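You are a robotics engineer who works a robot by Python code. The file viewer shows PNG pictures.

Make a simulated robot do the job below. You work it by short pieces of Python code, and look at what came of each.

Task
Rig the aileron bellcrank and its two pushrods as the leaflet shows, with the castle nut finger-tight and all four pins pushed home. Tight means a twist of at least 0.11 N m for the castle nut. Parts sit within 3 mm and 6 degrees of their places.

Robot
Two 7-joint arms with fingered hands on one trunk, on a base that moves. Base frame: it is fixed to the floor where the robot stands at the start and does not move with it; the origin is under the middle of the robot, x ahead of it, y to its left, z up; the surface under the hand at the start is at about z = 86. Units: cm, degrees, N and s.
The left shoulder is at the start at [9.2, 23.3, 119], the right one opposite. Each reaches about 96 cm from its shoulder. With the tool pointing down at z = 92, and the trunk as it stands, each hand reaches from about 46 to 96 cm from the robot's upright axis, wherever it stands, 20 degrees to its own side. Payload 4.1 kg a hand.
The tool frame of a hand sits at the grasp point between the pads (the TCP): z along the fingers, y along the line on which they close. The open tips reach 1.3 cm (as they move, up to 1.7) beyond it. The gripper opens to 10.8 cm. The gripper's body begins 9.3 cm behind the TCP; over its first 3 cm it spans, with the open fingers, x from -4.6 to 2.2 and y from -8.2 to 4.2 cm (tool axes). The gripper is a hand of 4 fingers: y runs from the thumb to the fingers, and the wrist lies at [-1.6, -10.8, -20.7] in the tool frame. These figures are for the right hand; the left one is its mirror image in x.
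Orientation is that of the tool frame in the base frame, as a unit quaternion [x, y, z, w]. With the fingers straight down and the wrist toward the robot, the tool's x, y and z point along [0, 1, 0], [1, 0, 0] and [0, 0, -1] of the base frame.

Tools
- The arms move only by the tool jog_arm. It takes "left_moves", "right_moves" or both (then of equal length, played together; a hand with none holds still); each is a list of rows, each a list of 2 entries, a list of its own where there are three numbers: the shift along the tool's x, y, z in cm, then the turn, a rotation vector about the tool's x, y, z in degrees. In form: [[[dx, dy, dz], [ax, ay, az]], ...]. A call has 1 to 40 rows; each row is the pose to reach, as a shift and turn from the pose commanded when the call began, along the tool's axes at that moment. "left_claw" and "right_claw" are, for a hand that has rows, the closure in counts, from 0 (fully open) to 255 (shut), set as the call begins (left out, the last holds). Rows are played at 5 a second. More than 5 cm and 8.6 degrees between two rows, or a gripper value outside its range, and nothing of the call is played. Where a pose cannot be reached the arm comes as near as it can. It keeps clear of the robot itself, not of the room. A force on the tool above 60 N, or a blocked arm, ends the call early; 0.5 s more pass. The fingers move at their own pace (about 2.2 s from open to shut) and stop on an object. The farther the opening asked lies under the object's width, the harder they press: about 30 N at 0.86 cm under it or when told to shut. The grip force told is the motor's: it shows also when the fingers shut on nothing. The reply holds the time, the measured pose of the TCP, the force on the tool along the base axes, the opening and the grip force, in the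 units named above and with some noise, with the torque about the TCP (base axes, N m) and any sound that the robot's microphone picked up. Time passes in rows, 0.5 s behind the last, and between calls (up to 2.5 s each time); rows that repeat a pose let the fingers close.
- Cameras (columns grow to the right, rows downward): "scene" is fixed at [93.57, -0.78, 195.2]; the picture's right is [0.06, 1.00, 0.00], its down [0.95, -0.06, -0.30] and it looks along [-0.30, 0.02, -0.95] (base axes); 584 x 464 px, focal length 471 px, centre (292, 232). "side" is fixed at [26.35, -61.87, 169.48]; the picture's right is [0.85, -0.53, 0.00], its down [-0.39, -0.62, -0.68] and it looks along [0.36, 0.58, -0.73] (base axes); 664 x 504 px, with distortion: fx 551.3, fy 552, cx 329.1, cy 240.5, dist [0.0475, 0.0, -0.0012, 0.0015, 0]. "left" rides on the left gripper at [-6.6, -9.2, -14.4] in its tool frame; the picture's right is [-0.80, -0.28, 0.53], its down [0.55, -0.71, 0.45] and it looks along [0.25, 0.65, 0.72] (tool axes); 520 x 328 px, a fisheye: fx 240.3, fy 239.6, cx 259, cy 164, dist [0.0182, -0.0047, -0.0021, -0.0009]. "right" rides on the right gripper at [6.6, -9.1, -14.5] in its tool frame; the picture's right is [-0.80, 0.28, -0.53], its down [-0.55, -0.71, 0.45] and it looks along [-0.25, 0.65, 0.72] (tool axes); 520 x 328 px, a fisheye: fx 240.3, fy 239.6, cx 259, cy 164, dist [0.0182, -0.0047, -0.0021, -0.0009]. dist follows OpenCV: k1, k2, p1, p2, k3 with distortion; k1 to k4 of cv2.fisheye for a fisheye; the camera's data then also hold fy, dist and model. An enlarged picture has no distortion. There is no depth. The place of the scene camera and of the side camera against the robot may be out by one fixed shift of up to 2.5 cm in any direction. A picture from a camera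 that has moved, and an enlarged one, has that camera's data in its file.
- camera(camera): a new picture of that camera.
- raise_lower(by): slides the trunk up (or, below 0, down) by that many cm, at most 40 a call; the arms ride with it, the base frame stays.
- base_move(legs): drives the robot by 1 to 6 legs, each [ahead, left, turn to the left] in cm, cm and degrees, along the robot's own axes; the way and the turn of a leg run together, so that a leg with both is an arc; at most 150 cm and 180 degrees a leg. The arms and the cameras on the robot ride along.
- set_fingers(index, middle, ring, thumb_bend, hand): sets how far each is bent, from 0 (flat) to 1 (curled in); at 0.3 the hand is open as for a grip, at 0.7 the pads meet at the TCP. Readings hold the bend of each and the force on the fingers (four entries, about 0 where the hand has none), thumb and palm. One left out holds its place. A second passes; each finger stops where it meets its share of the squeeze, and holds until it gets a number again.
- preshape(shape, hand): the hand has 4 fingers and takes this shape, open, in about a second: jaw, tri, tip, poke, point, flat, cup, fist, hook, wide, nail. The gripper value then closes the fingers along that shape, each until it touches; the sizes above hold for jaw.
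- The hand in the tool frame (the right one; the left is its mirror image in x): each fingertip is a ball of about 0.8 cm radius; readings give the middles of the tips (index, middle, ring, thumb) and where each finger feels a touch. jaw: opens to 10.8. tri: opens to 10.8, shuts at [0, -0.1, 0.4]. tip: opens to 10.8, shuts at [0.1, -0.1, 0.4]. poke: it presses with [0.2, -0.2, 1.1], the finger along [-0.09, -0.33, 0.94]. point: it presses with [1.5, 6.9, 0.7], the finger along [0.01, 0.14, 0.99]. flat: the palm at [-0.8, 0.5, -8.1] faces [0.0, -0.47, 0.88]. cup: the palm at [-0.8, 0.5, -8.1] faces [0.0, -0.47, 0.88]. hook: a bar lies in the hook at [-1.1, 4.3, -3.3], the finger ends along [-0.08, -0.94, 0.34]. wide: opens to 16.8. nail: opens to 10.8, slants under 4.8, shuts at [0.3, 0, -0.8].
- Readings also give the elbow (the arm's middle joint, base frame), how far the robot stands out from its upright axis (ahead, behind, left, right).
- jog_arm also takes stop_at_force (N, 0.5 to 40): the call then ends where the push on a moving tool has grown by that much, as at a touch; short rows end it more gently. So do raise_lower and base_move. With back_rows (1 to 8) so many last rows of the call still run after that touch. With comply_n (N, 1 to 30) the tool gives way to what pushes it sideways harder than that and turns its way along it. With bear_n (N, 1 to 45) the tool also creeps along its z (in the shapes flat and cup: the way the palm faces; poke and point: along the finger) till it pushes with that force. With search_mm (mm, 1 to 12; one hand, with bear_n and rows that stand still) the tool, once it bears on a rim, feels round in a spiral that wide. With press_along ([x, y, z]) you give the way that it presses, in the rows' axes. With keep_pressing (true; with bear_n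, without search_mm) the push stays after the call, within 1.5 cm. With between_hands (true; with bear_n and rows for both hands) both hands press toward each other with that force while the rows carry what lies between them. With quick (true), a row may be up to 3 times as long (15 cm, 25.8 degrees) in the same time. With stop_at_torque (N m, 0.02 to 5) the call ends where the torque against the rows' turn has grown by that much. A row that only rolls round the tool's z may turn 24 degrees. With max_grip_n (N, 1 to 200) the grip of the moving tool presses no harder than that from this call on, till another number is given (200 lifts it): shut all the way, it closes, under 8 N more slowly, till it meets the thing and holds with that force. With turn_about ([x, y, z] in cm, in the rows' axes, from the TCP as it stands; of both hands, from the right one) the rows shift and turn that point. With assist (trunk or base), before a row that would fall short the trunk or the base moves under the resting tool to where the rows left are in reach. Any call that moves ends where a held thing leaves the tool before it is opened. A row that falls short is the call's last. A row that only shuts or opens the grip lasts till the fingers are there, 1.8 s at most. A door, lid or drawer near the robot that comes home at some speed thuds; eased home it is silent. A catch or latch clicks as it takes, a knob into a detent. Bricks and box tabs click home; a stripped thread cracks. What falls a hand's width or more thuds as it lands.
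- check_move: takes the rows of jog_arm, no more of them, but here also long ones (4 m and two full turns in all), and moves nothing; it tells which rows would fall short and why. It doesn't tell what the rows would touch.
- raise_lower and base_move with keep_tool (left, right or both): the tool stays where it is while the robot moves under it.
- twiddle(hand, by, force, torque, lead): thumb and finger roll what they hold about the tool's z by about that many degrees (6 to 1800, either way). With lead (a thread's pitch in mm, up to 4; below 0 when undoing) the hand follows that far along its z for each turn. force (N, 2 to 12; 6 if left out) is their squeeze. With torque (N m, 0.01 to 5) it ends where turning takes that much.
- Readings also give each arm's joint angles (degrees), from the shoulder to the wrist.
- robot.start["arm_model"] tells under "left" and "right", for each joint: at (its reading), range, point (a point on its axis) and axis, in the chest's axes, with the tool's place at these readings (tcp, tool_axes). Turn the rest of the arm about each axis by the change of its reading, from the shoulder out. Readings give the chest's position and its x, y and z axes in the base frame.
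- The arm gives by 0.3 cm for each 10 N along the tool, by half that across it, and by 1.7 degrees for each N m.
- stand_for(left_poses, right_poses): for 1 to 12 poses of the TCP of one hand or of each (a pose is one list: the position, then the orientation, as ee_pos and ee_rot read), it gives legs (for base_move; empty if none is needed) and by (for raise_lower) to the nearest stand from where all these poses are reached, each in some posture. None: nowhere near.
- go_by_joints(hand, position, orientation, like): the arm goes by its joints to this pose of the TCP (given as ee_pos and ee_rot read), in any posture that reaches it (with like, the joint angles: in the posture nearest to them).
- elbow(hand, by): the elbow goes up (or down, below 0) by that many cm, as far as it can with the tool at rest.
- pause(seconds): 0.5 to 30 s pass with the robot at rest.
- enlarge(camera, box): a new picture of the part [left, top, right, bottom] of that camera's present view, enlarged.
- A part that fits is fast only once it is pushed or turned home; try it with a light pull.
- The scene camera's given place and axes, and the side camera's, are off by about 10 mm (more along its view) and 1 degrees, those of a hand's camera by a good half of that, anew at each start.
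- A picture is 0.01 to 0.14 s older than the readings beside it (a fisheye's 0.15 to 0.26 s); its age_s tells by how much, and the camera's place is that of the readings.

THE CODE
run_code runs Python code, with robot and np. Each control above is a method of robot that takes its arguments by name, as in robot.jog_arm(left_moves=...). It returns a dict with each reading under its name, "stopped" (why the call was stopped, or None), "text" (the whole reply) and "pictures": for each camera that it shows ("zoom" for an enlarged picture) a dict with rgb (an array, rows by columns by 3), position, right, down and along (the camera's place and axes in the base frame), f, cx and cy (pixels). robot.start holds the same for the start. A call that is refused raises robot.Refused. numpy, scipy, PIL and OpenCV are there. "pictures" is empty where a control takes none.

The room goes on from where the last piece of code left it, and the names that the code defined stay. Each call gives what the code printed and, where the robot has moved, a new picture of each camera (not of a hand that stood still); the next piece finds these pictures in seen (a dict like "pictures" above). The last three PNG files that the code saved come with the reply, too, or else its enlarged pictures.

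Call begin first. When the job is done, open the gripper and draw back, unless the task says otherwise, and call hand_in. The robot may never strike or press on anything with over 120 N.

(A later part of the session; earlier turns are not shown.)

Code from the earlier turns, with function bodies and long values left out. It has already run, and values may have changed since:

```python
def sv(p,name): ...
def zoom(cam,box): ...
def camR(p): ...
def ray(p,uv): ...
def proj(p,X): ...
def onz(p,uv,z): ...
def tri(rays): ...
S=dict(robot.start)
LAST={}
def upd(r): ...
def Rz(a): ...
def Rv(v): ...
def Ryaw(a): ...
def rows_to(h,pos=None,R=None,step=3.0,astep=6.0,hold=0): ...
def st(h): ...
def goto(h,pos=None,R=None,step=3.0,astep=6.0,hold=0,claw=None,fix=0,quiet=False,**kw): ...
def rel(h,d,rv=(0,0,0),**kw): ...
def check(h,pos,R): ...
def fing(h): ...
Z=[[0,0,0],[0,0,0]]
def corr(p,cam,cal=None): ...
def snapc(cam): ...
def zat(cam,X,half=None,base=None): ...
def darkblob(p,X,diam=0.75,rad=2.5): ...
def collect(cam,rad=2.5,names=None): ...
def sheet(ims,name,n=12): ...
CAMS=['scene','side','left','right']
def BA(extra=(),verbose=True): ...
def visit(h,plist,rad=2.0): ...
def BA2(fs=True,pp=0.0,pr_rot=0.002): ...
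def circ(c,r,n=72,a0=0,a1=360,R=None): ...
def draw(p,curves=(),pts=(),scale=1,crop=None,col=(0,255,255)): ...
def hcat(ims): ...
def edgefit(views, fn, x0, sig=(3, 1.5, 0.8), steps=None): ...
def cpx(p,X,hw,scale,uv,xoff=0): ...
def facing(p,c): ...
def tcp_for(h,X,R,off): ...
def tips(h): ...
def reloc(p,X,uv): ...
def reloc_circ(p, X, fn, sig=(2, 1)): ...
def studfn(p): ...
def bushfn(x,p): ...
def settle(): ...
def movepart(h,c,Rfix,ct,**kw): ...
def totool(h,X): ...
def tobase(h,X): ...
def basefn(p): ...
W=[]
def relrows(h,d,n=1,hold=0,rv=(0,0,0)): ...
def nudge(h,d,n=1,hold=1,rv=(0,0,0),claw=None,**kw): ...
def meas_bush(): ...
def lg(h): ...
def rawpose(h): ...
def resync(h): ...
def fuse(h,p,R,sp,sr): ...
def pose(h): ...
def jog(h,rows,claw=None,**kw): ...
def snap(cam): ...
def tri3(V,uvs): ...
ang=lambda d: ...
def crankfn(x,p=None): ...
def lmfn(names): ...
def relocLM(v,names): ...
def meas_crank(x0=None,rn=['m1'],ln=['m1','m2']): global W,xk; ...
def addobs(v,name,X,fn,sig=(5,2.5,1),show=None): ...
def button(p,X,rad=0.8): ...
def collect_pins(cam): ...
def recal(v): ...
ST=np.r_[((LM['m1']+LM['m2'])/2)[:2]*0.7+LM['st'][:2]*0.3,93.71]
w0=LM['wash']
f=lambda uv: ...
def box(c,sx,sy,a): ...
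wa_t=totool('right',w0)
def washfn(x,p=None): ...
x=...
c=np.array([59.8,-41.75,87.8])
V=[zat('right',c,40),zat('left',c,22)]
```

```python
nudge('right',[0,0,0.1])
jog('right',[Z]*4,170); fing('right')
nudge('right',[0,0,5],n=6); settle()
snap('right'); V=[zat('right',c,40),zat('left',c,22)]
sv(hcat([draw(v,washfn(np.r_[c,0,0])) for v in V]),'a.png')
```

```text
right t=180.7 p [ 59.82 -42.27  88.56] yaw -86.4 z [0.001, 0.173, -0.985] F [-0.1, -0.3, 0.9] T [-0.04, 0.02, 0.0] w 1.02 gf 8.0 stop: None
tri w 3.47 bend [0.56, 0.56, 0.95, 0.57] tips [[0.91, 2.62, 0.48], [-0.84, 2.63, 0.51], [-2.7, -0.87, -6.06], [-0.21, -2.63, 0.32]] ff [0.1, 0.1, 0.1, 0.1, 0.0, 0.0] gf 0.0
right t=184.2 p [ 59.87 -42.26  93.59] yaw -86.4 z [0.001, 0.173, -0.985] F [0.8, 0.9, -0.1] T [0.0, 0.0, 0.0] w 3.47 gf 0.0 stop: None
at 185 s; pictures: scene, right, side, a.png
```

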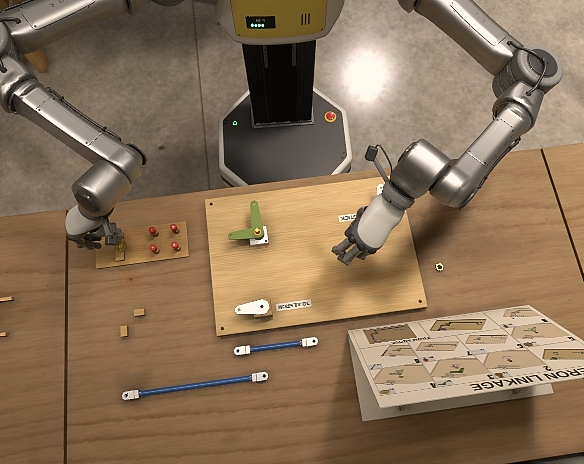

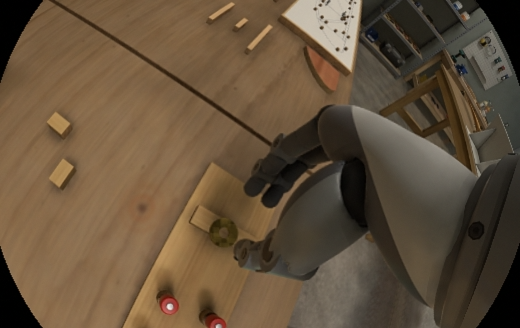

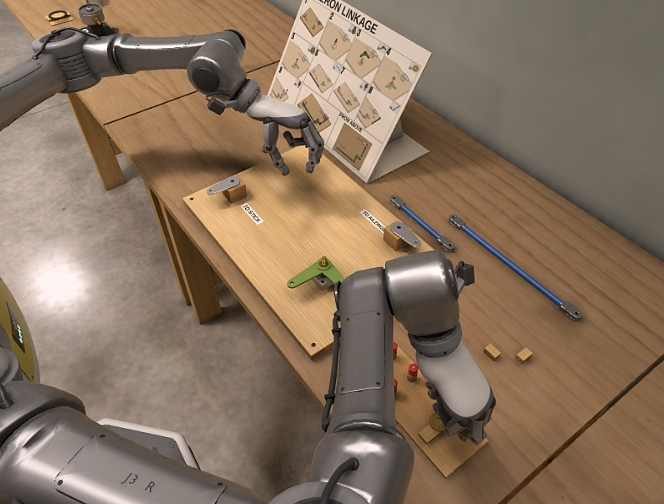

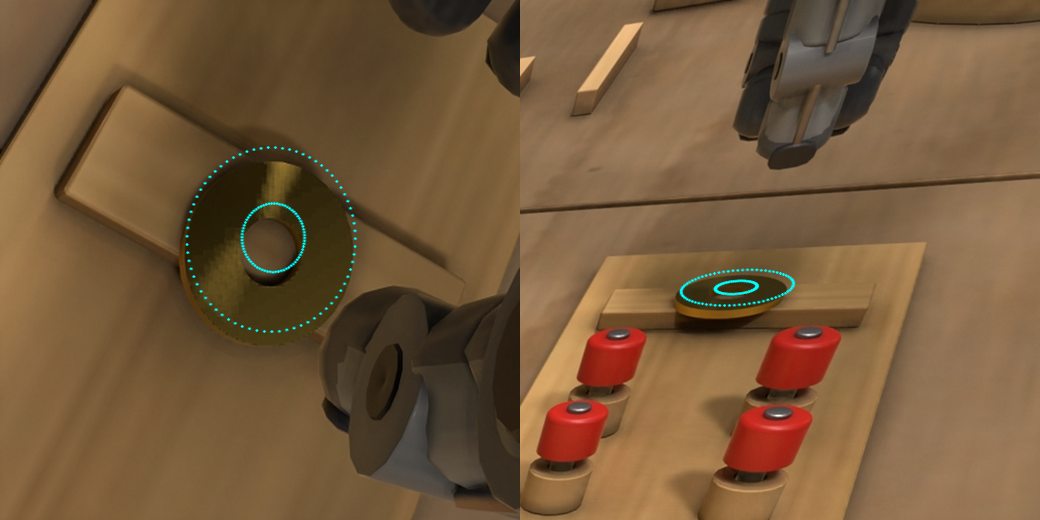

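```python
Vold=V
goto('right',[59.8,-41.5,98],Ryaw(-40)); goto('right',[59.8,-41.5,97],Ryaw(3.5))
upd(robot.preshape(shape='nail',hand='right')); jog('right',[Z]*4,163); fing('right')
goto('right',[59.8,-41.5,91],Ryaw(3.5),step=1.5,hold=1); settle()
for cc in CAMS: snap(cc)
V=[zat('right',c+[0,0,1],55),zat('left',c+[0,0,1.5],22),zat('scene',c),zat('side',c)]
x=edgefit([V[0],Vold[0]],lambda x,p:washfn(np.r_[x,87.78,0,0]),[59.8,-41.45],sig=(4,2,1)); print(x); w1=np.r_[x,87.78]
x=edgefit([V[0]],lambda x,p:washfn(np.r_[x,87.78,0,0]),x,sig=(2,1)); print(x)
T=tips('right')[[0,3]]; print(T)
sv(hcat([draw(v,washfn(np.r_[w1,0,0]),T) for v in V[:2]]),'a.png'); sv(hcat([draw(v,washfn(np.r_[w1,0,0]),T) for v in V[2:]]),'b.png')
```

```text
right t=186.7 p [ 59.83 -41.54  98.12] yaw -40.3 z [-0.001, 0.003, -1.0] F [-0.1, 0.1, 0.2] T [-0.02, -0.04, 0.01] w 3.47 gf 0.1 stop: None
right t=188.8 p [ 59.77 -41.52  97.  ] yaw 3.5 z [0.004, 0.001, -1.0] F [0.2, 0.6, -0.6] T [-0.03, -0.01, 0.03] w 3.47 gf 0.1 stop: None
nail w 3.91 bend [0.63, 0.93, 0.95, 0.29] tips [[0.12, 2.71, -0.76], [-0.98, -0.39, -5.09], [-2.7, -0.87, -6.06], [-0.03, -2.76, -0.89]] ff [0.0, 0.1, 0.1, 0.1, 0.0, 0.0] gf 0.0
right t=193.9 p [ 59.82 -41.49  90.96] yaw 3.5 z [0.001, 0.0, -1.0] F [-1.0, -0.2, 0.1] T [0.01, 0.0, 0.03] w 3.91 gf 0.0 stop: None
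[ 59.95 -41.39]
[ 59.95 -41.39]
[[ 62.55 -41.19  91.62]
 [ 57.1  -41.67  91.74]]
at 194 s; pictures: scene, right, side, a.png, b.png
```

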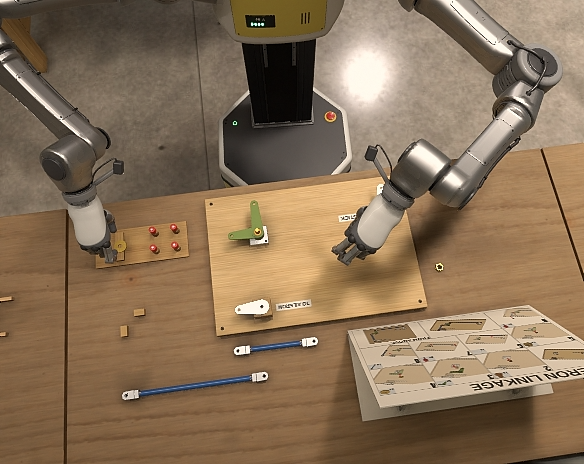

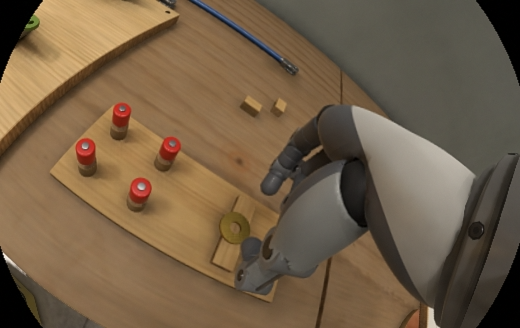

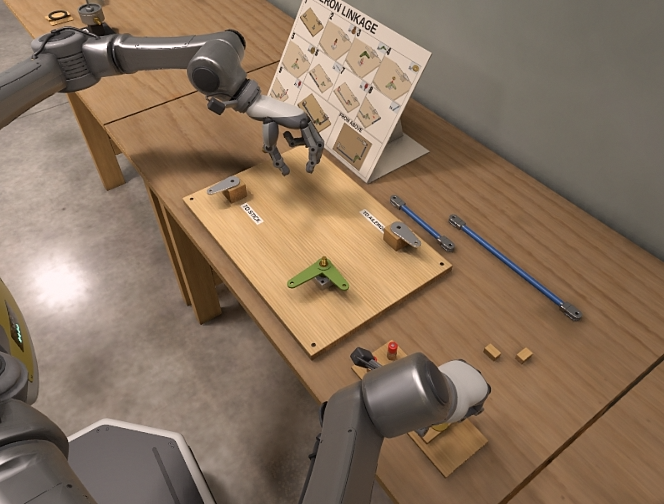

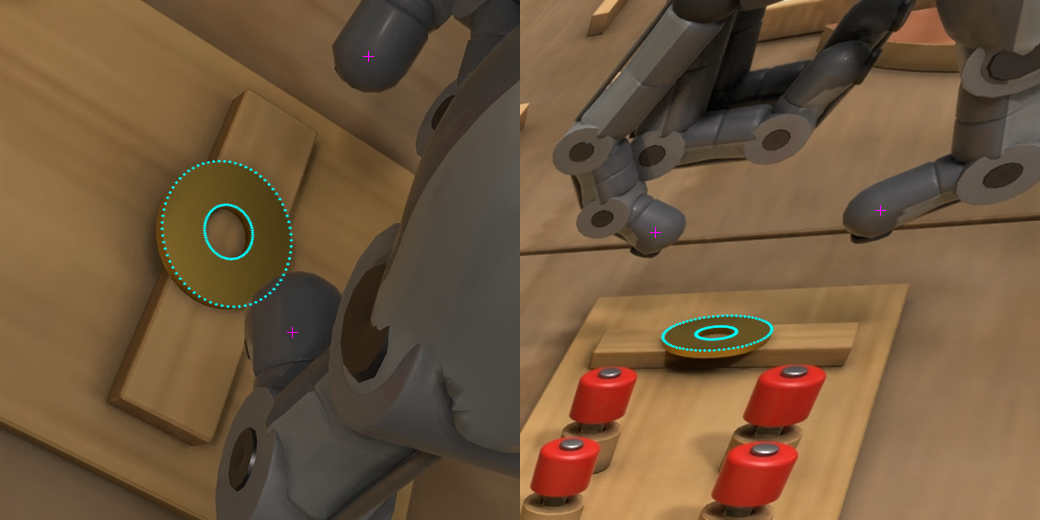

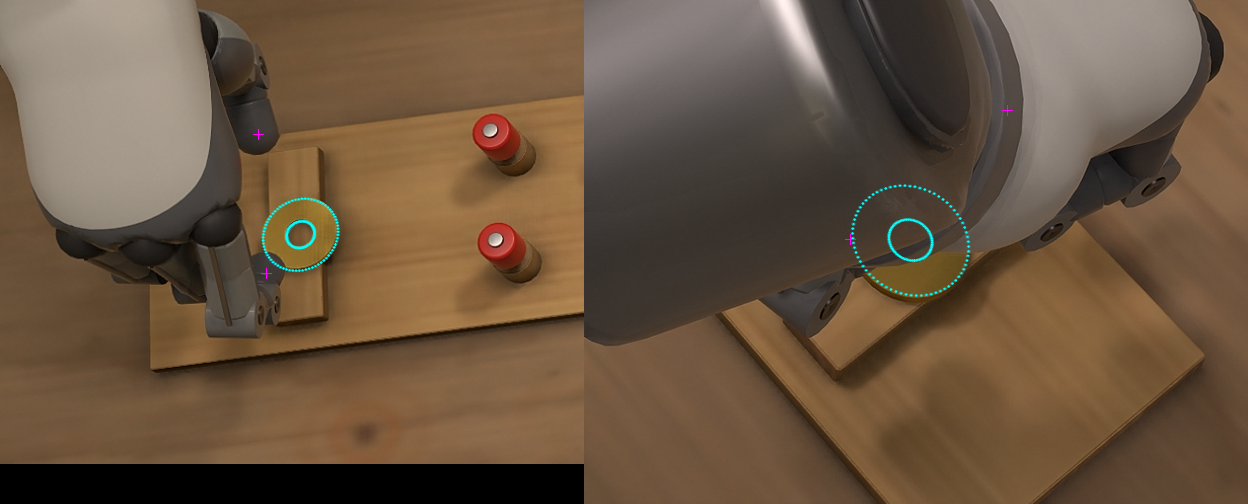

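```python
Rg=Ryaw(3.5); G=tcp_for('right',[w1[0],w1[1],87.47+0.45],Rg,[0.08,-0.02,0])
goto('right',G,Rg,step=0.6,hold=1,stop_at_force=4); snap('right'); 
jog('right',[Z]*4,bear_n=3); st('right'); fing('right'); print(S.get('right_touch'))
snap('right'); V=[zat('right',w1,55),zat('left',w1,22)]
sv(hcat([draw(v,washfn(np.r_[w1,0,0]),tips('right')[[0,3]]) for v in V]),'a.png')
```

```text
right t=196.2 p [ 59.96 -41.43  87.96] yaw 3.5 z [-0.002, -0.0, -1.0] F [0.2, -0.7, -0.1] T [0.0, -0.02, -0.01] w 3.91 gf 0.0 stop: None
right t=197.5 p [ 60.03 -41.42  87.49] yaw 3.4 z [-0.008, -0.0, -1.0] F [0.3, -0.7, -0.9] T [0.0, -0.01, 0.01] w 3.9 gf 0.1 stop: None
nail w 3.9 bend [0.63, 0.93, 0.95, 0.29] tips [[0.12, 2.71, -0.76], [-0.98, -0.39, -5.09], [-2.7, -0.87, -6.06], [-0.03, -2.76, -0.89]] ff [0.4, 0.1, 0.0, 0.0, 0.1, 0.0] gf 0.1
[[0.71, 0.66, 0.63], [-0.65, 0.57, 0.66], None, [0.19, -1.71, 1.35]]
at 198 s; pictures: scene, right, side, a.png
```

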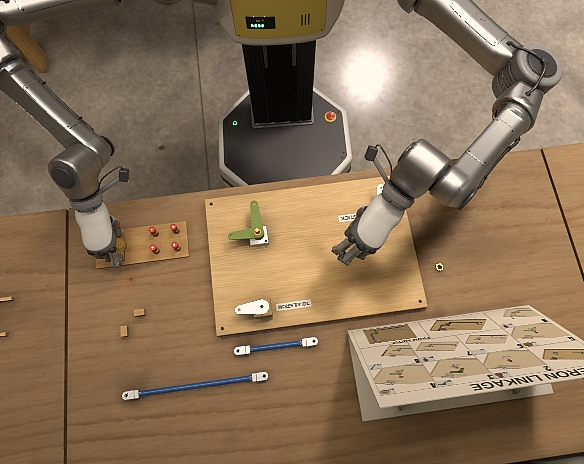

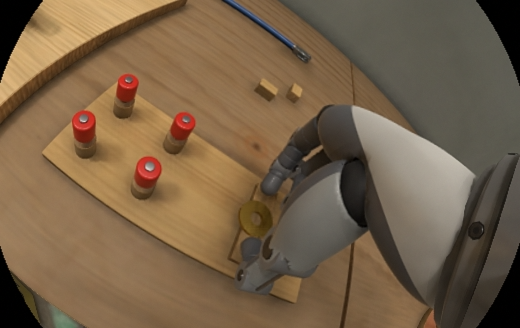

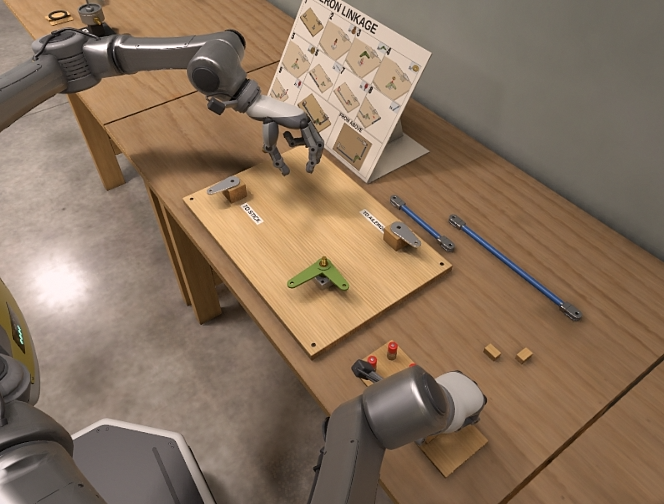

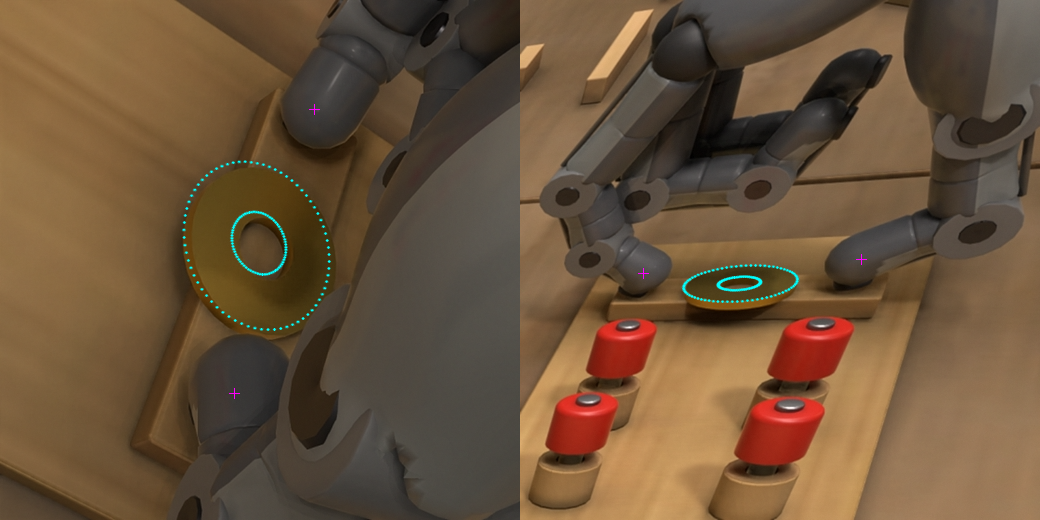

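```python
def upd(r):
    for k in [k for k in S if k.endswith('touch') or k.endswith('mean force')]: S.pop(k)
    for k,v in r.items():
        if k!='pictures': S[k]=v
    LAST.clear(); LAST.update(r); return r
def fing(h): print(S[h+'_shape'],'w',S[h+'_grip_width'],'bend',S[h+'_bend'],'tips',[S[h+'_fingertips'][i] for i in (0,1,3)],'ff',S[h+'_finger forces'],'touch',S.get(h+'_touch'),'mean',S.get(h+'_mean force'))
jog('right',[Z]*5,bear_n=3); st('right'); fing('right')
jog('right',[Z]*8,255,bear_n=3,max_grip_n=5); st('right'); fing('right')
snap('right'); V=[zat('right',w1,55),zat('left',w1,22)]
sv(hcat([draw(v,washfn(np.r_[w1,0,0]),tips('right')[[0,3]]) for v in V]),'a.png')
```

```text
right t=198.7 p [ 60.02 -41.39  87.47] yaw 3.3 z [-0.004, 0.001, -1.0] F [0.1, -2.2, 3.7] T [0.0, -0.1, 0.01] w 3.91 gf 0.1 stop: None
nail w 3.91 bend [0.63, 0.93, 0.95, 0.29] tips [[0.12, 2.71, -0.76], [-0.98, -0.39, -5.09], [-0.03, -2.76, -0.89]] ff [3.6, 0.0, 0.1, 0.0, 0.0, 0.0] touch [[0.34, 2.51, 0.16], None, None, None] mean [0.14, -0.34, 2.77]
right t=201.4 p [ 60.04 -41.39  87.45] yaw 3.5 z [-0.006, -0.0, -1.0] F [0.9, 0.8, 2.3] T [-0.02, -0.05, 0.0] w 2.15 gf 5.0 stop: None
nail w 2.15 bend [0.7, 1.0, 1.0, 0.29] tips [[0.16, 1.85, -0.81], [-0.93, -0.27, -6.11], [0.15, -1.72, -0.89]] ff [5.9, 0.0, 0.0, 0.0, 4.2, 0.0] touch [[0.03, 1.5, -0.13], None, None, [0.17, -1.47, -0.07]] mean [0.24, 0.44, 3.1]
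at 201 s; pictures: scene, right, side, a.png
```

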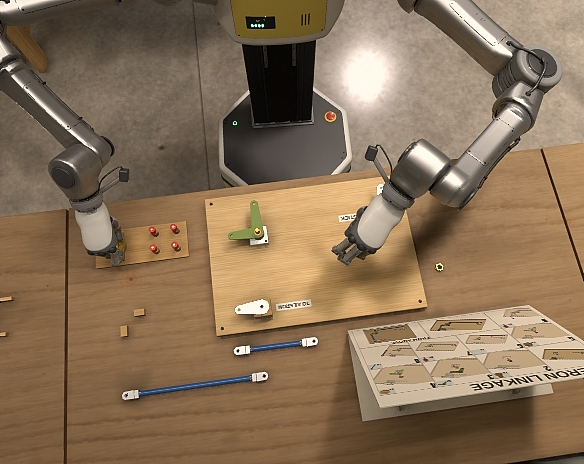

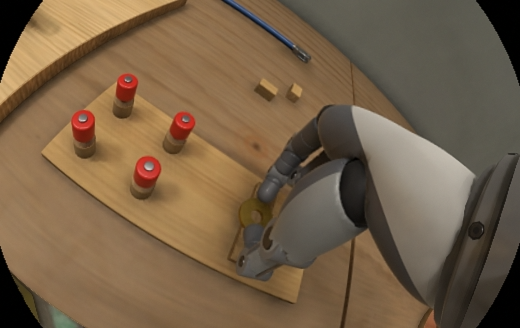

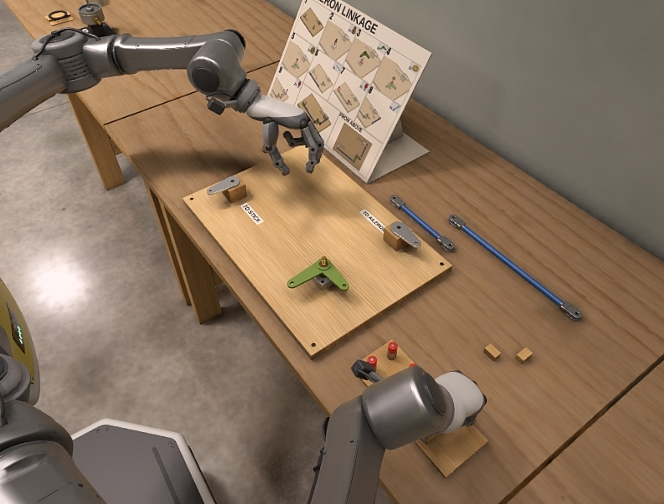

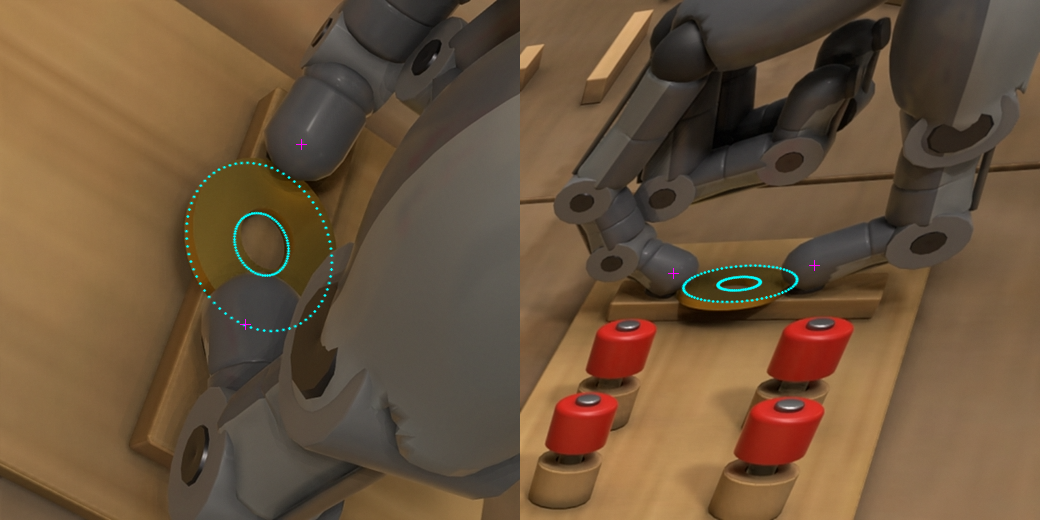

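```python
wa_t=totool('right',w1)
nudge('right',[0,0,1.6],n=2,hold=3); fing('right')
def meas_wash(lh=22):
    global V
    snap('right'); c=tobase('right',wa_t); V=[zat('right',c,40),zat('left',c,lh)]
    x=edgefit(V,washfn,np.r_[c,0,0],sig=(5,2.5,1),steps=[.03,.03,.03,1,1]); print(c,x,totool('right',x[:3]))
    sv(hcat([draw(v,washfn(x),tips('right')[[0,3]]) for v in V]),'a.png'); return x
x=meas_wash()
```

```text
right t=202.5 p [ 59.95 -41.46  89.05] yaw 3.5 z [-0.007, 0.001, -1.0] F [-0.7, -0.7, 0.0] T [-0.03, 0.01, 0.02] w 2.09 gf 4.6 stop: None
nail w 2.09 bend [0.7, 1.0, 1.0, 0.3] tips [[0.14, 1.82, -0.64], [-0.93, -0.27, -6.11], [0.15, -1.72, -0.89]] ff [3.8, 0.0, 0.0, 0.0, 3.5, 0.0] touch [[-0.06, 1.63, -0.03], None, None, [0.19, -1.23, -0.08]] mean [0.03, 0.0, -0.19]
[ 59.93 -41.43  89.3 ] [ 60.19 -41.5   89.12  -1.55   2.14] [-0.03  0.25 -0.13]
at 203 s; pictures: scene, right, side, a.png
```

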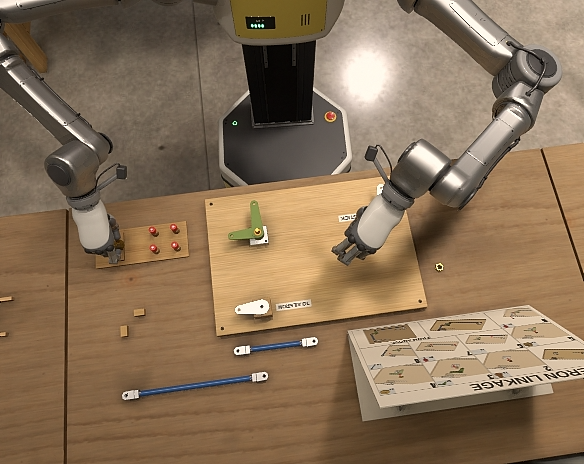

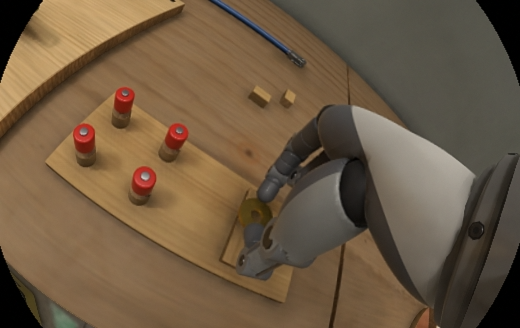

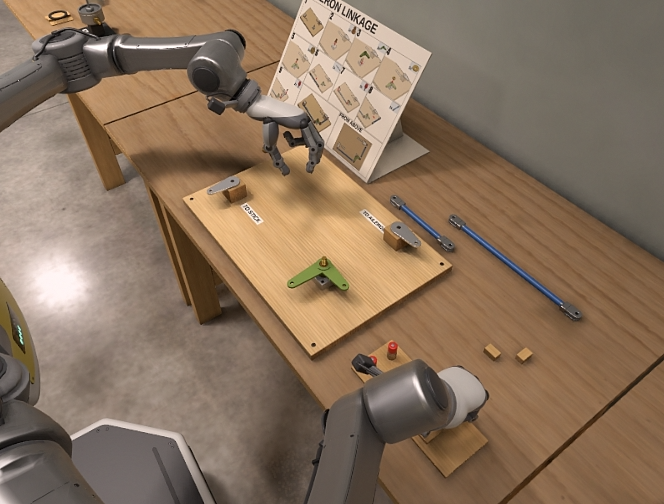

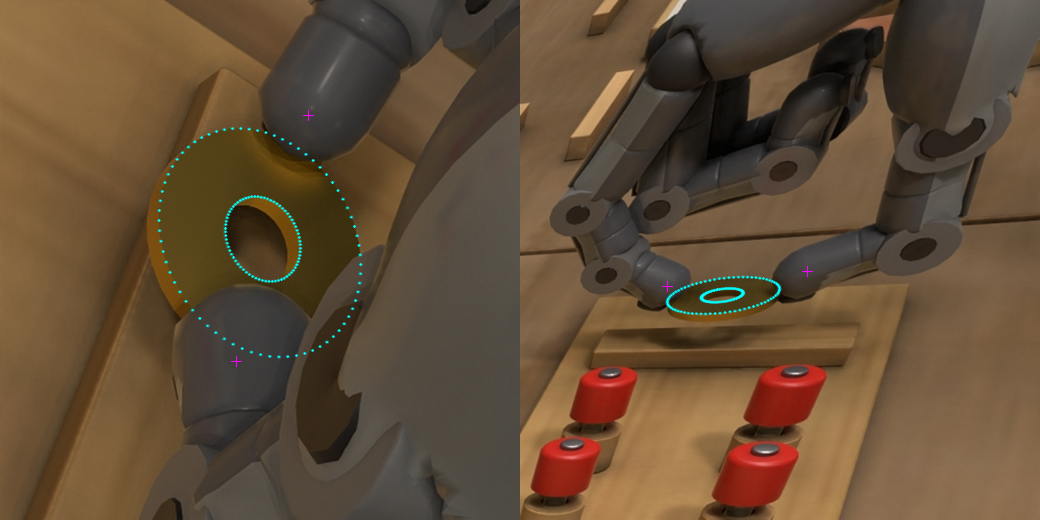

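```python
wa_t=totool('right',x[:3])
rel('right',[0,0,9],step=1.0)
Rg=Ryaw(15)
goto('right',tcp_for('right',ST+[0,0,4],Rg,wa_t),Rg,step=1.5); fing('right')
goto('right',tcp_for('right',ST+[0,0,1.6],Rg,wa_t),Rg,step=0.8,hold=1); settle(); fing('right')
snap('left')
def hubref(v):
    f=facing(v,ST)
    fn=lambda c:[circ(c,0.39),circ(c-[0,0,0.1],0.49,30,f-90,f+90),circ(c+[0,0,92.05-ST[2]],1.4,60,f-120,f+120)]
    return fn
def meas_wash2():
    global V,W
    snap('right'); c=tobase('right',wa_t); V=[zat('right',c-[0,0,2],50),zat('left',c-[0,0,2],28)]
    sv(hcat([draw(v,washfn(np.r_[c,0,0])+hubref(v)(ST)) for v in V]),'a.png')
meas_wash2()
```

```text
right t=204.9 p [ 59.87 -41.43  98.01] yaw 3.5 z [-0.007, 0.001, -1.0] F [-0.4, 0.9, -0.1] T [0.02, -0.02, 0.02] w 2.09 gf 3.3 stop: None
right t=209.9 p [60.06 -8.68 97.54] yaw 15.1 z [0.002, -0.003, -1.0] F [0.1, -0.7, 0.4] T [0.02, 0.0, -0.04] w 1.88 gf 2.4 stop: None
nail w 1.88 bend [0.7, 0.97, 0.99, 0.29] tips [[0.14, 1.82, -0.64], [-0.87, -0.29, -5.81], [0.15, -1.72, -0.89]] ff [2.6, 0.0, 0.1, 0.0, 2.4, 0.0] touch [[-0.08, 1.6, -0.01], None, None, [0.26, -1.28, -0.04]] mean None
right t=210.8 p [60.06 -8.74 95.16] yaw 15.1 z [0.001, -0.002, -1.0] F [0.0, 1.5, -0.3] T [-0.01, -0.01, 0.03] w 1.88 gf 3.6 stop: None
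nail w 1.88 bend [0.7, 0.97, 0.99, 0.29] tips [[0.14, 1.82, -0.64], [-0.87, -0.29, -5.81], [0.15, -1.72, -0.89]] ff [2.6, 0.1, 0.0, 0.0, 2.5, 0.1] touch [[-0.08, 1.58, -0.04], None, None, [0.15, -1.32, 0.04]] mean [0.31, -0.29, -0.48]
at 211 s; pictures: scene, right, side, a.png
```

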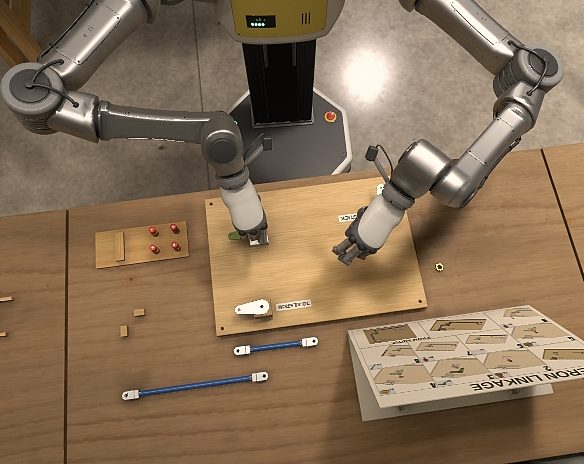

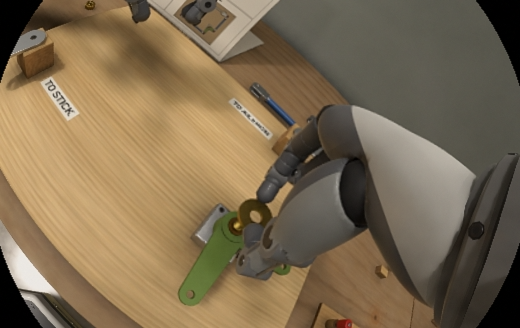

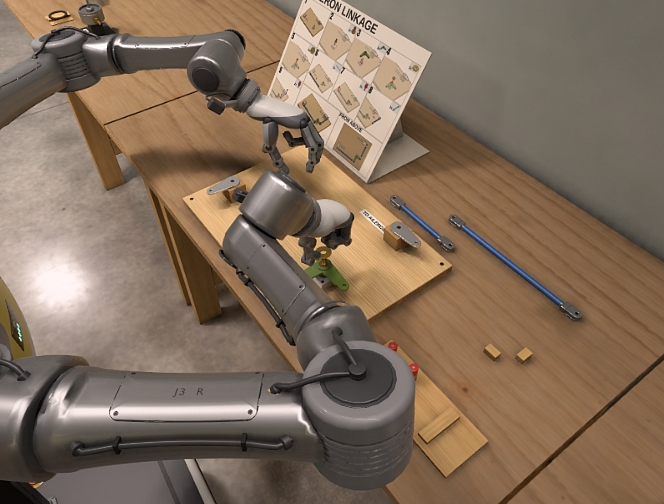

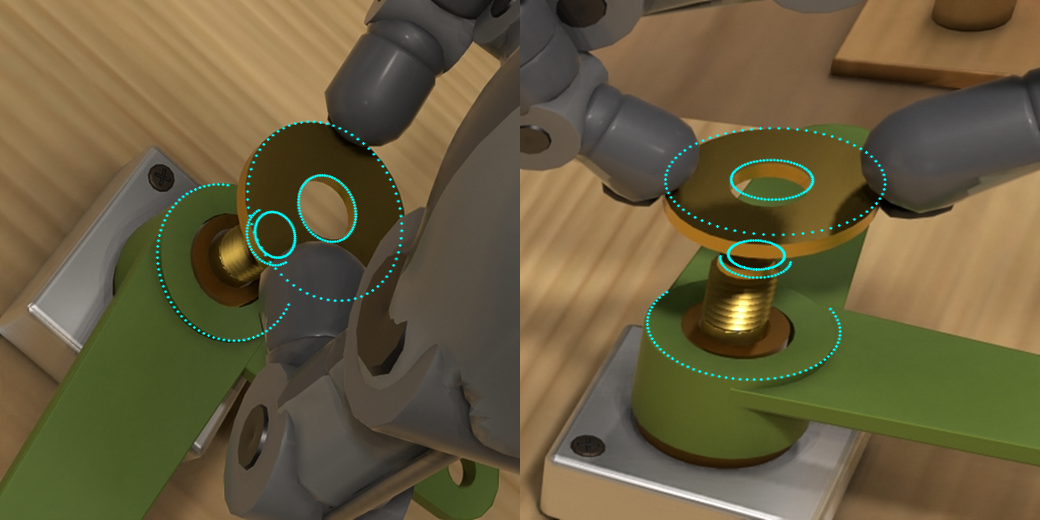

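```python
def fitwash():
    global W
    W=[relocLM(v,['m2']) for v in V]; c=tobase('right',wa_t)
    x=edgefit(W,washfn,np.r_[c,0,0],sig=(3,1.5,1),steps=[.03,.03,.03,1,1]); print(x,x[:3]-ST)
    sv(hcat([draw(v,washfn(x)+hubref(v)(ST)) for v in W]),'a.png'); return x
x=fitwash()
e=x[:3]-ST
nudge('right',[-e[0],-e[1],-(e[2]-0.6)],n=2); settle(); meas_wash2(); x=fitwash(); fing('right')
```

```text
reloc right ['m2'] [ 0.03 -0.13]
  reloc left ['m2'] [-0.15  0.02]
[60.21 -8.64 95.31 -3.94  0.52] [-0.09  0.04  1.6 ]
right t=212.2 p [60.15 -8.78 94.16] yaw 15.1 z [0.001, -0.003, -1.0] F [-0.3, 0.6, -0.2] T [0.04, -0.02, 0.01] w 1.88 gf 2.9 stop: None
  reloc right ['m2'] [0.06 0.13]
  reloc left ['m2'] [-0.15  0.02]
[60.32 -8.65 94.29 -4.37  0.58] [0.01 0.03 0.58]
nail w 1.88 bend [0.7, 0.97, 0.99, 0.29] tips [[0.14, 1.82, -0.64], [-0.87, -0.29, -5.81], [0.15, -1.72, -0.89]] ff [2.5, 0.1, 0.0, 0.1, 2.4, 0.0] touch [[-0.14, 1.6, -0.01], None, None, [0.19, -1.36, 0.04]] mean [-0.33, -0.07, -0.14]
at 213 s; pictures: scene, right, side, a.png
```

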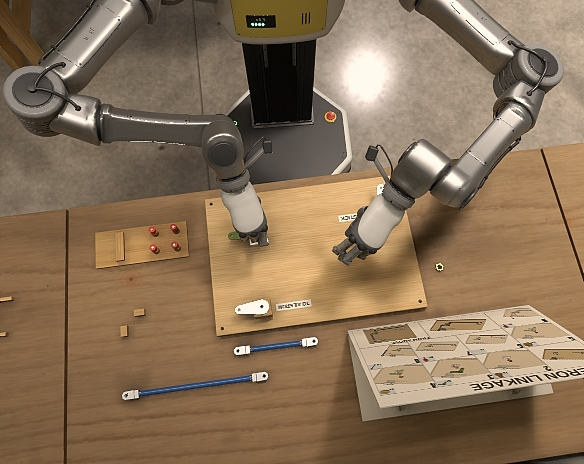

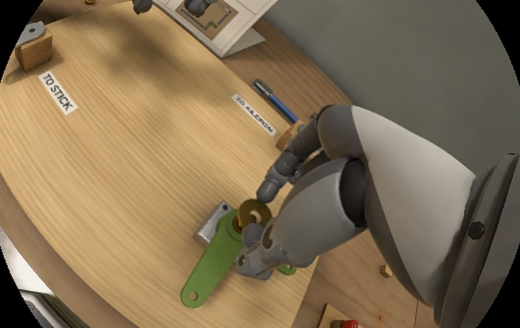

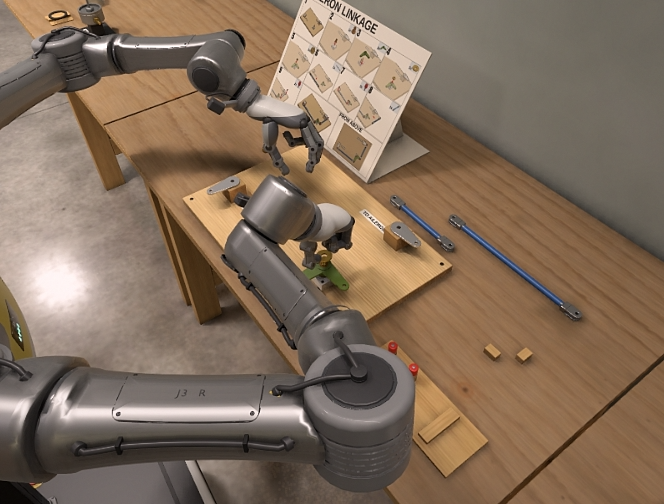

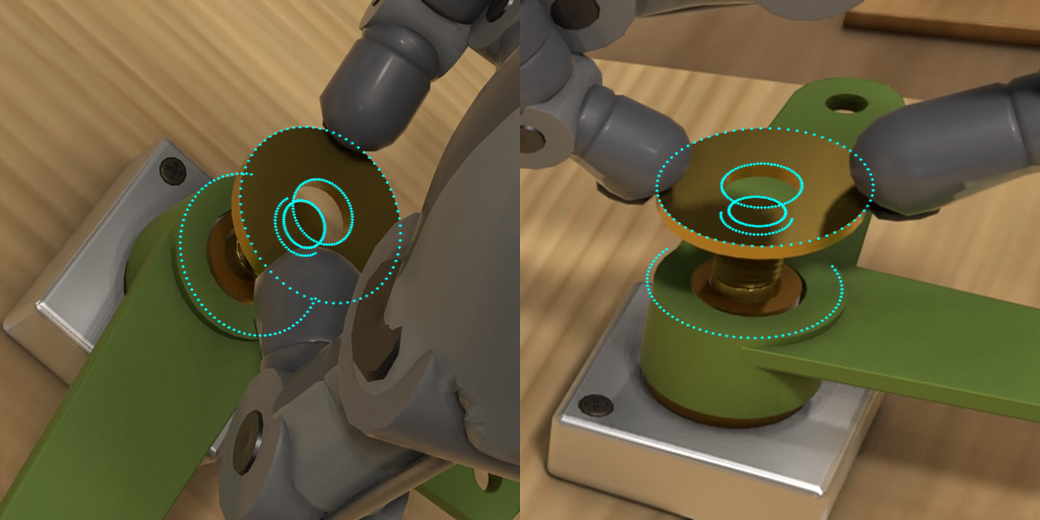

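```python
wa_t=totool('right',x[:3])
movepart('right',x[:3],Rv([3,0,0]),[ST[0],ST[1],x[2]-0.1],hold=1)
nudge('right',[0,0,-1.7],n=14,stop_at_force=2); fing('right'); meas_wash2()
```

```text
right t=213.3 p [60.09 -8.81 94.03] yaw 15.1 z [0.001, 0.049, -0.999] F [0.0, -0.3, -0.6] T [0.0, 0.01, 0.01] w 1.88 gf 3.0 stop: None
right t=216.5 p [60.11 -8.81 92.32] yaw 15.1 z [0.002, 0.049, -0.999] F [-1.5, 0.2, -0.6] T [-0.03, 0.01, -0.01] w 1.87 gf 2.8 stop: None
nail w 1.87 bend [0.7, 0.97, 0.99, 0.29] tips [[0.14, 1.82, -0.64], [-0.87, -0.29, -5.81], [0.15, -1.72, -0.89]] ff [2.5, 0.1, 0.1, 0.1, 2.5, 0.1] touch [[-0.05, 1.64, 0.01], None, None, [0.25, -1.35, -0.09]] mean None
at 217 s; pictures: scene, right, side, a.png
```

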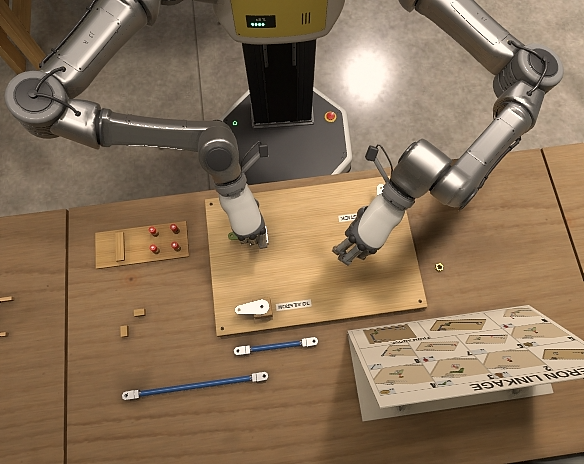

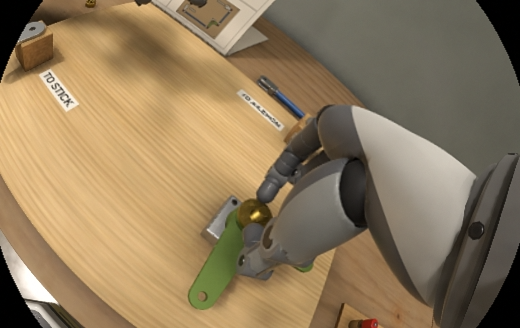

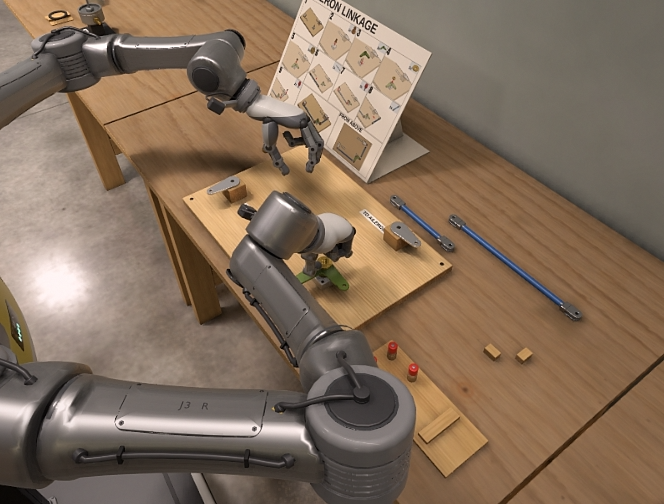

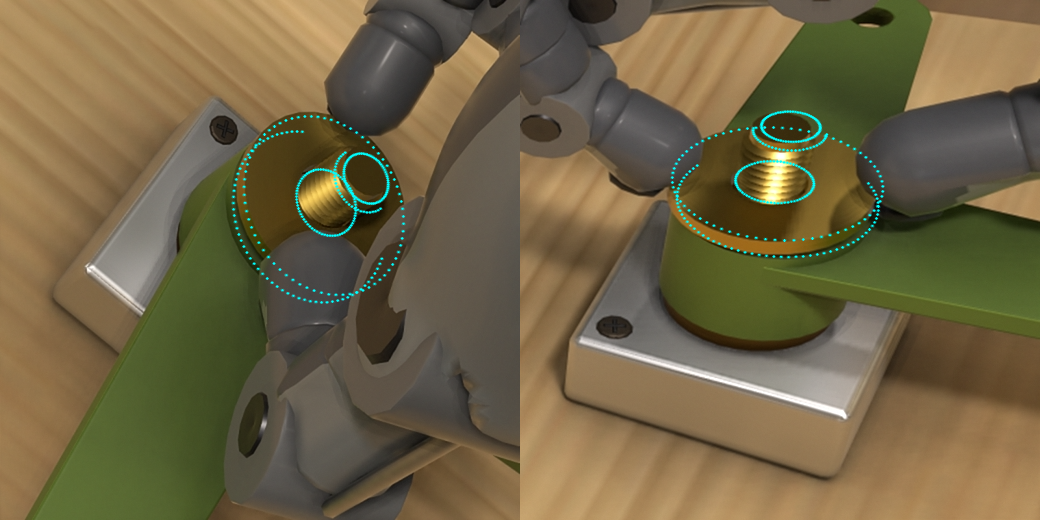

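```python
nudge('right',[0,0,-0.08])
jog('right',[Z]*4,165); nudge('right',[0,0,6],n=6)
goto('right',[60,-30,102],Ryaw(30))
goto('left',[64,22,102],Ryaw(0)); 
upd(robot.preshape(shape='nail',hand='left')); 
goto('left',[68,34,95],Ryaw(0),claw=190); settle(); fing('left')
for cc in CAMS: snap(cc)
NUT=np.array([70.45,32.9,86.8])
VN=[zat('left',NUT,22),zat('side',NUT),zat('scene',NUT)]
sv(hcat([draw(VN[0],crop=(NUT,220)),draw(VN[1],crop=(NUT,55),scale=4),draw(VN[2],crop=(NUT,55),scale=4)]),'a.png')
VK=[zat('right',ST+[-2,-2,-2],50),zat('side',ST+[-2,-2,-2]),zat('scene',ST+[-2,-2,-2])]
sv(hcat([v['rgb'] for v in VK]),'b.png')
```

```text
right t=217.0 p [60.15 -8.79 92.21] yaw 15.1 z [0.002, 0.049, -0.999] F [0.8, -0.7, 0.2] T [0.0, 0.0, -0.02] w 1.87 gf 2.8 stop: None
right t=220.6 p [60.16 -8.79 98.22] yaw 15.1 z [0.002, 0.049, -0.999] F [-0.1, 0.9, 1.0] T [0.01, 0.0, 0.01] w 3.81 gf 0.0 stop: None
right t=222.8 p [ 60.02 -30.02 101.94] yaw 29.9 z [0.0, 0.004, -1.0] F [0.5, 0.4, -0.6] T [-0.02, 0.0, 0.01] w 3.81 gf 0.0 stop: None
left t=224.7 p [ 63.96  21.97 102.  ] yaw 0.1 z [0.004, -0.001, -1.0] F [0.3, 0.0, 0.1] T [0.0, 0.02, 0.0] w 3.22 gf 0.1 stop: None
left t=227.3 p [68.07 34.01 94.98] yaw 0.1 z [0.0, 0.0, -1.0] F [-0.2, -1.1, 0.7] T [0.03, -0.01, -0.02] w 3.31 gf 2.3 stop: None
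nail w 2.87 bend [0.7, 0.93, 0.96, 0.3] tips [[-0.2, 1.95, -0.78], [1.02, -0.58, -5.08], [0.03, -2.37, -0.9]] ff [0.1, 0.1, 0.1, 0.1, 0.1, 0.1] touch None mean [-0.09, 0.13, -0.18]
at 228 s; pictures: scene, right, left, side, a.png, b.png
```

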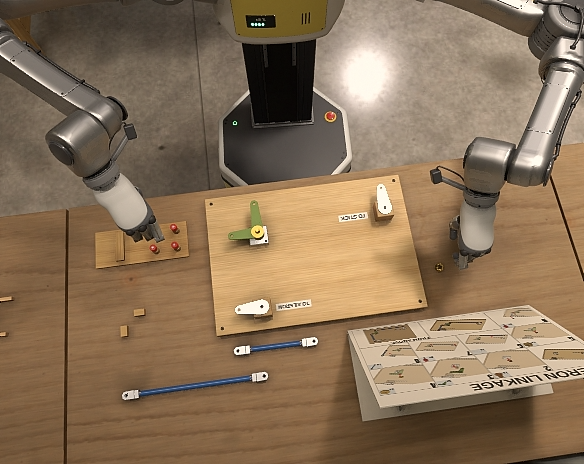

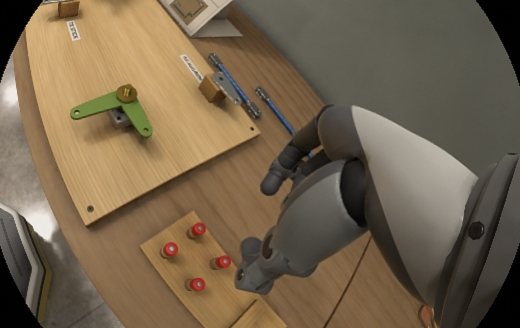

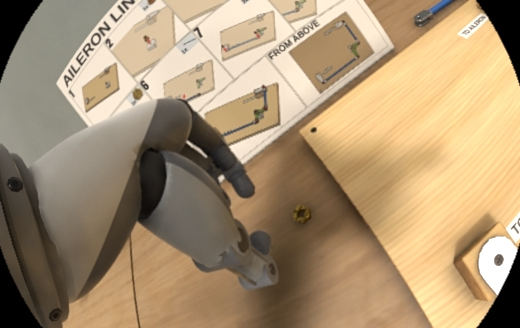

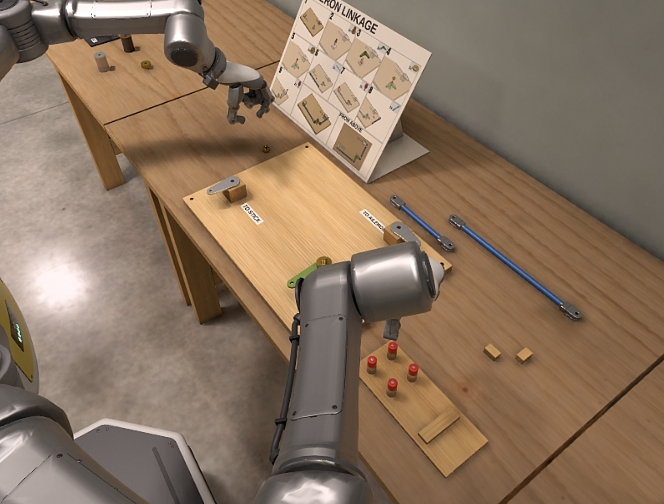

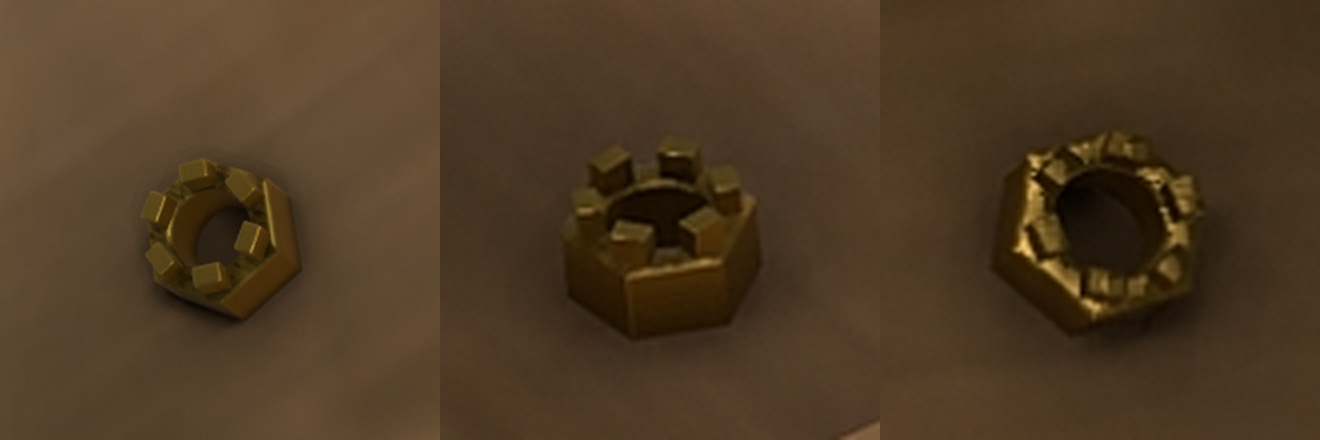

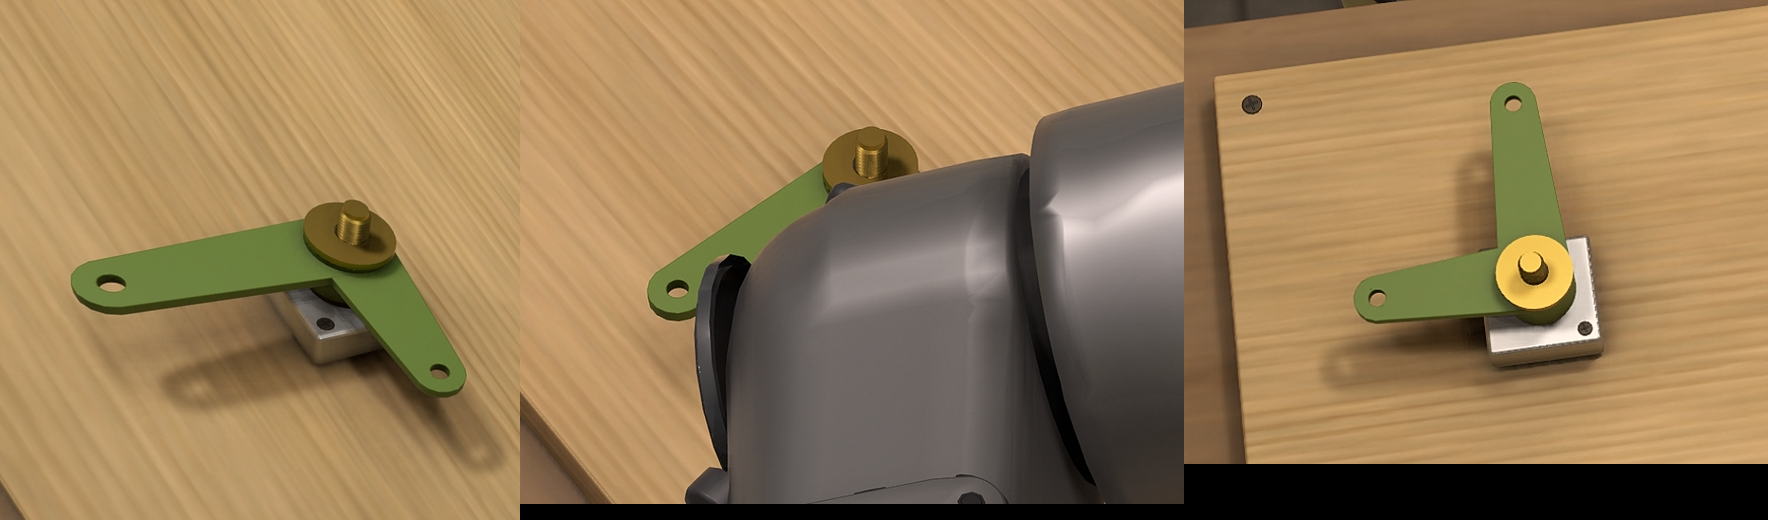

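```python
a=lambda uv:cpx(VN[0],NUT,220,1,uv); b=lambda uv:cpx(VN[1],NUT,55,4,uv,440)
for u,v in [((240,320),(631,339)),((223,303),(629,278)),((301,268),(729,323)),((276,244),(723,264))]:
    print(tri3(VN[:2],[a(u),b(v)]))
def seg(a,b,n=12): return np.linspace(np.array(a,float),np.array(b,float),n+2)[1:-1]
def nutfn(x,p,af=1.7,H=0.8):
    Rn=Rv([x[3],x[4],0])@Rz(x[5]); c=np.array(x[:3]); out=[]   # c = bottom centre, x[5] = direction of a flat's normal
    for k in range(6):
        n=Rn@Rz(60*k)@[1,0,0]; t=Rn@Rz(60*k)@[0,1,0]; m=c+n*af/2; h=af/2/np.sqrt(3); up=Rn[:,2]*H
        d=p['position']-m
        if n@d/np.linalg.norm(d)>0.08:
            out+=[seg(m-t*h,m+t*h),seg(m-t*h+up,m+t*h+up),seg(m-t*h,m-t*h+up,6),seg(m+t*h,m+t*h+up,6)]
    out.append(circ(c+Rn[:,2]*H,0.52,40,R=Rn))
    return out
```

```text
(array([70.23, 33.75, 84.75]), [0.131, 0.131])
(array([70.22, 33.66, 85.56]), [0.157, 0.157])
(array([70.46, 32.54, 85.42]), [0.442, 0.442])
(array([70.52, 32.55, 86.15]), [0.389, 0.389])
at 228 s; pictures: none, as the robot has not moved
```

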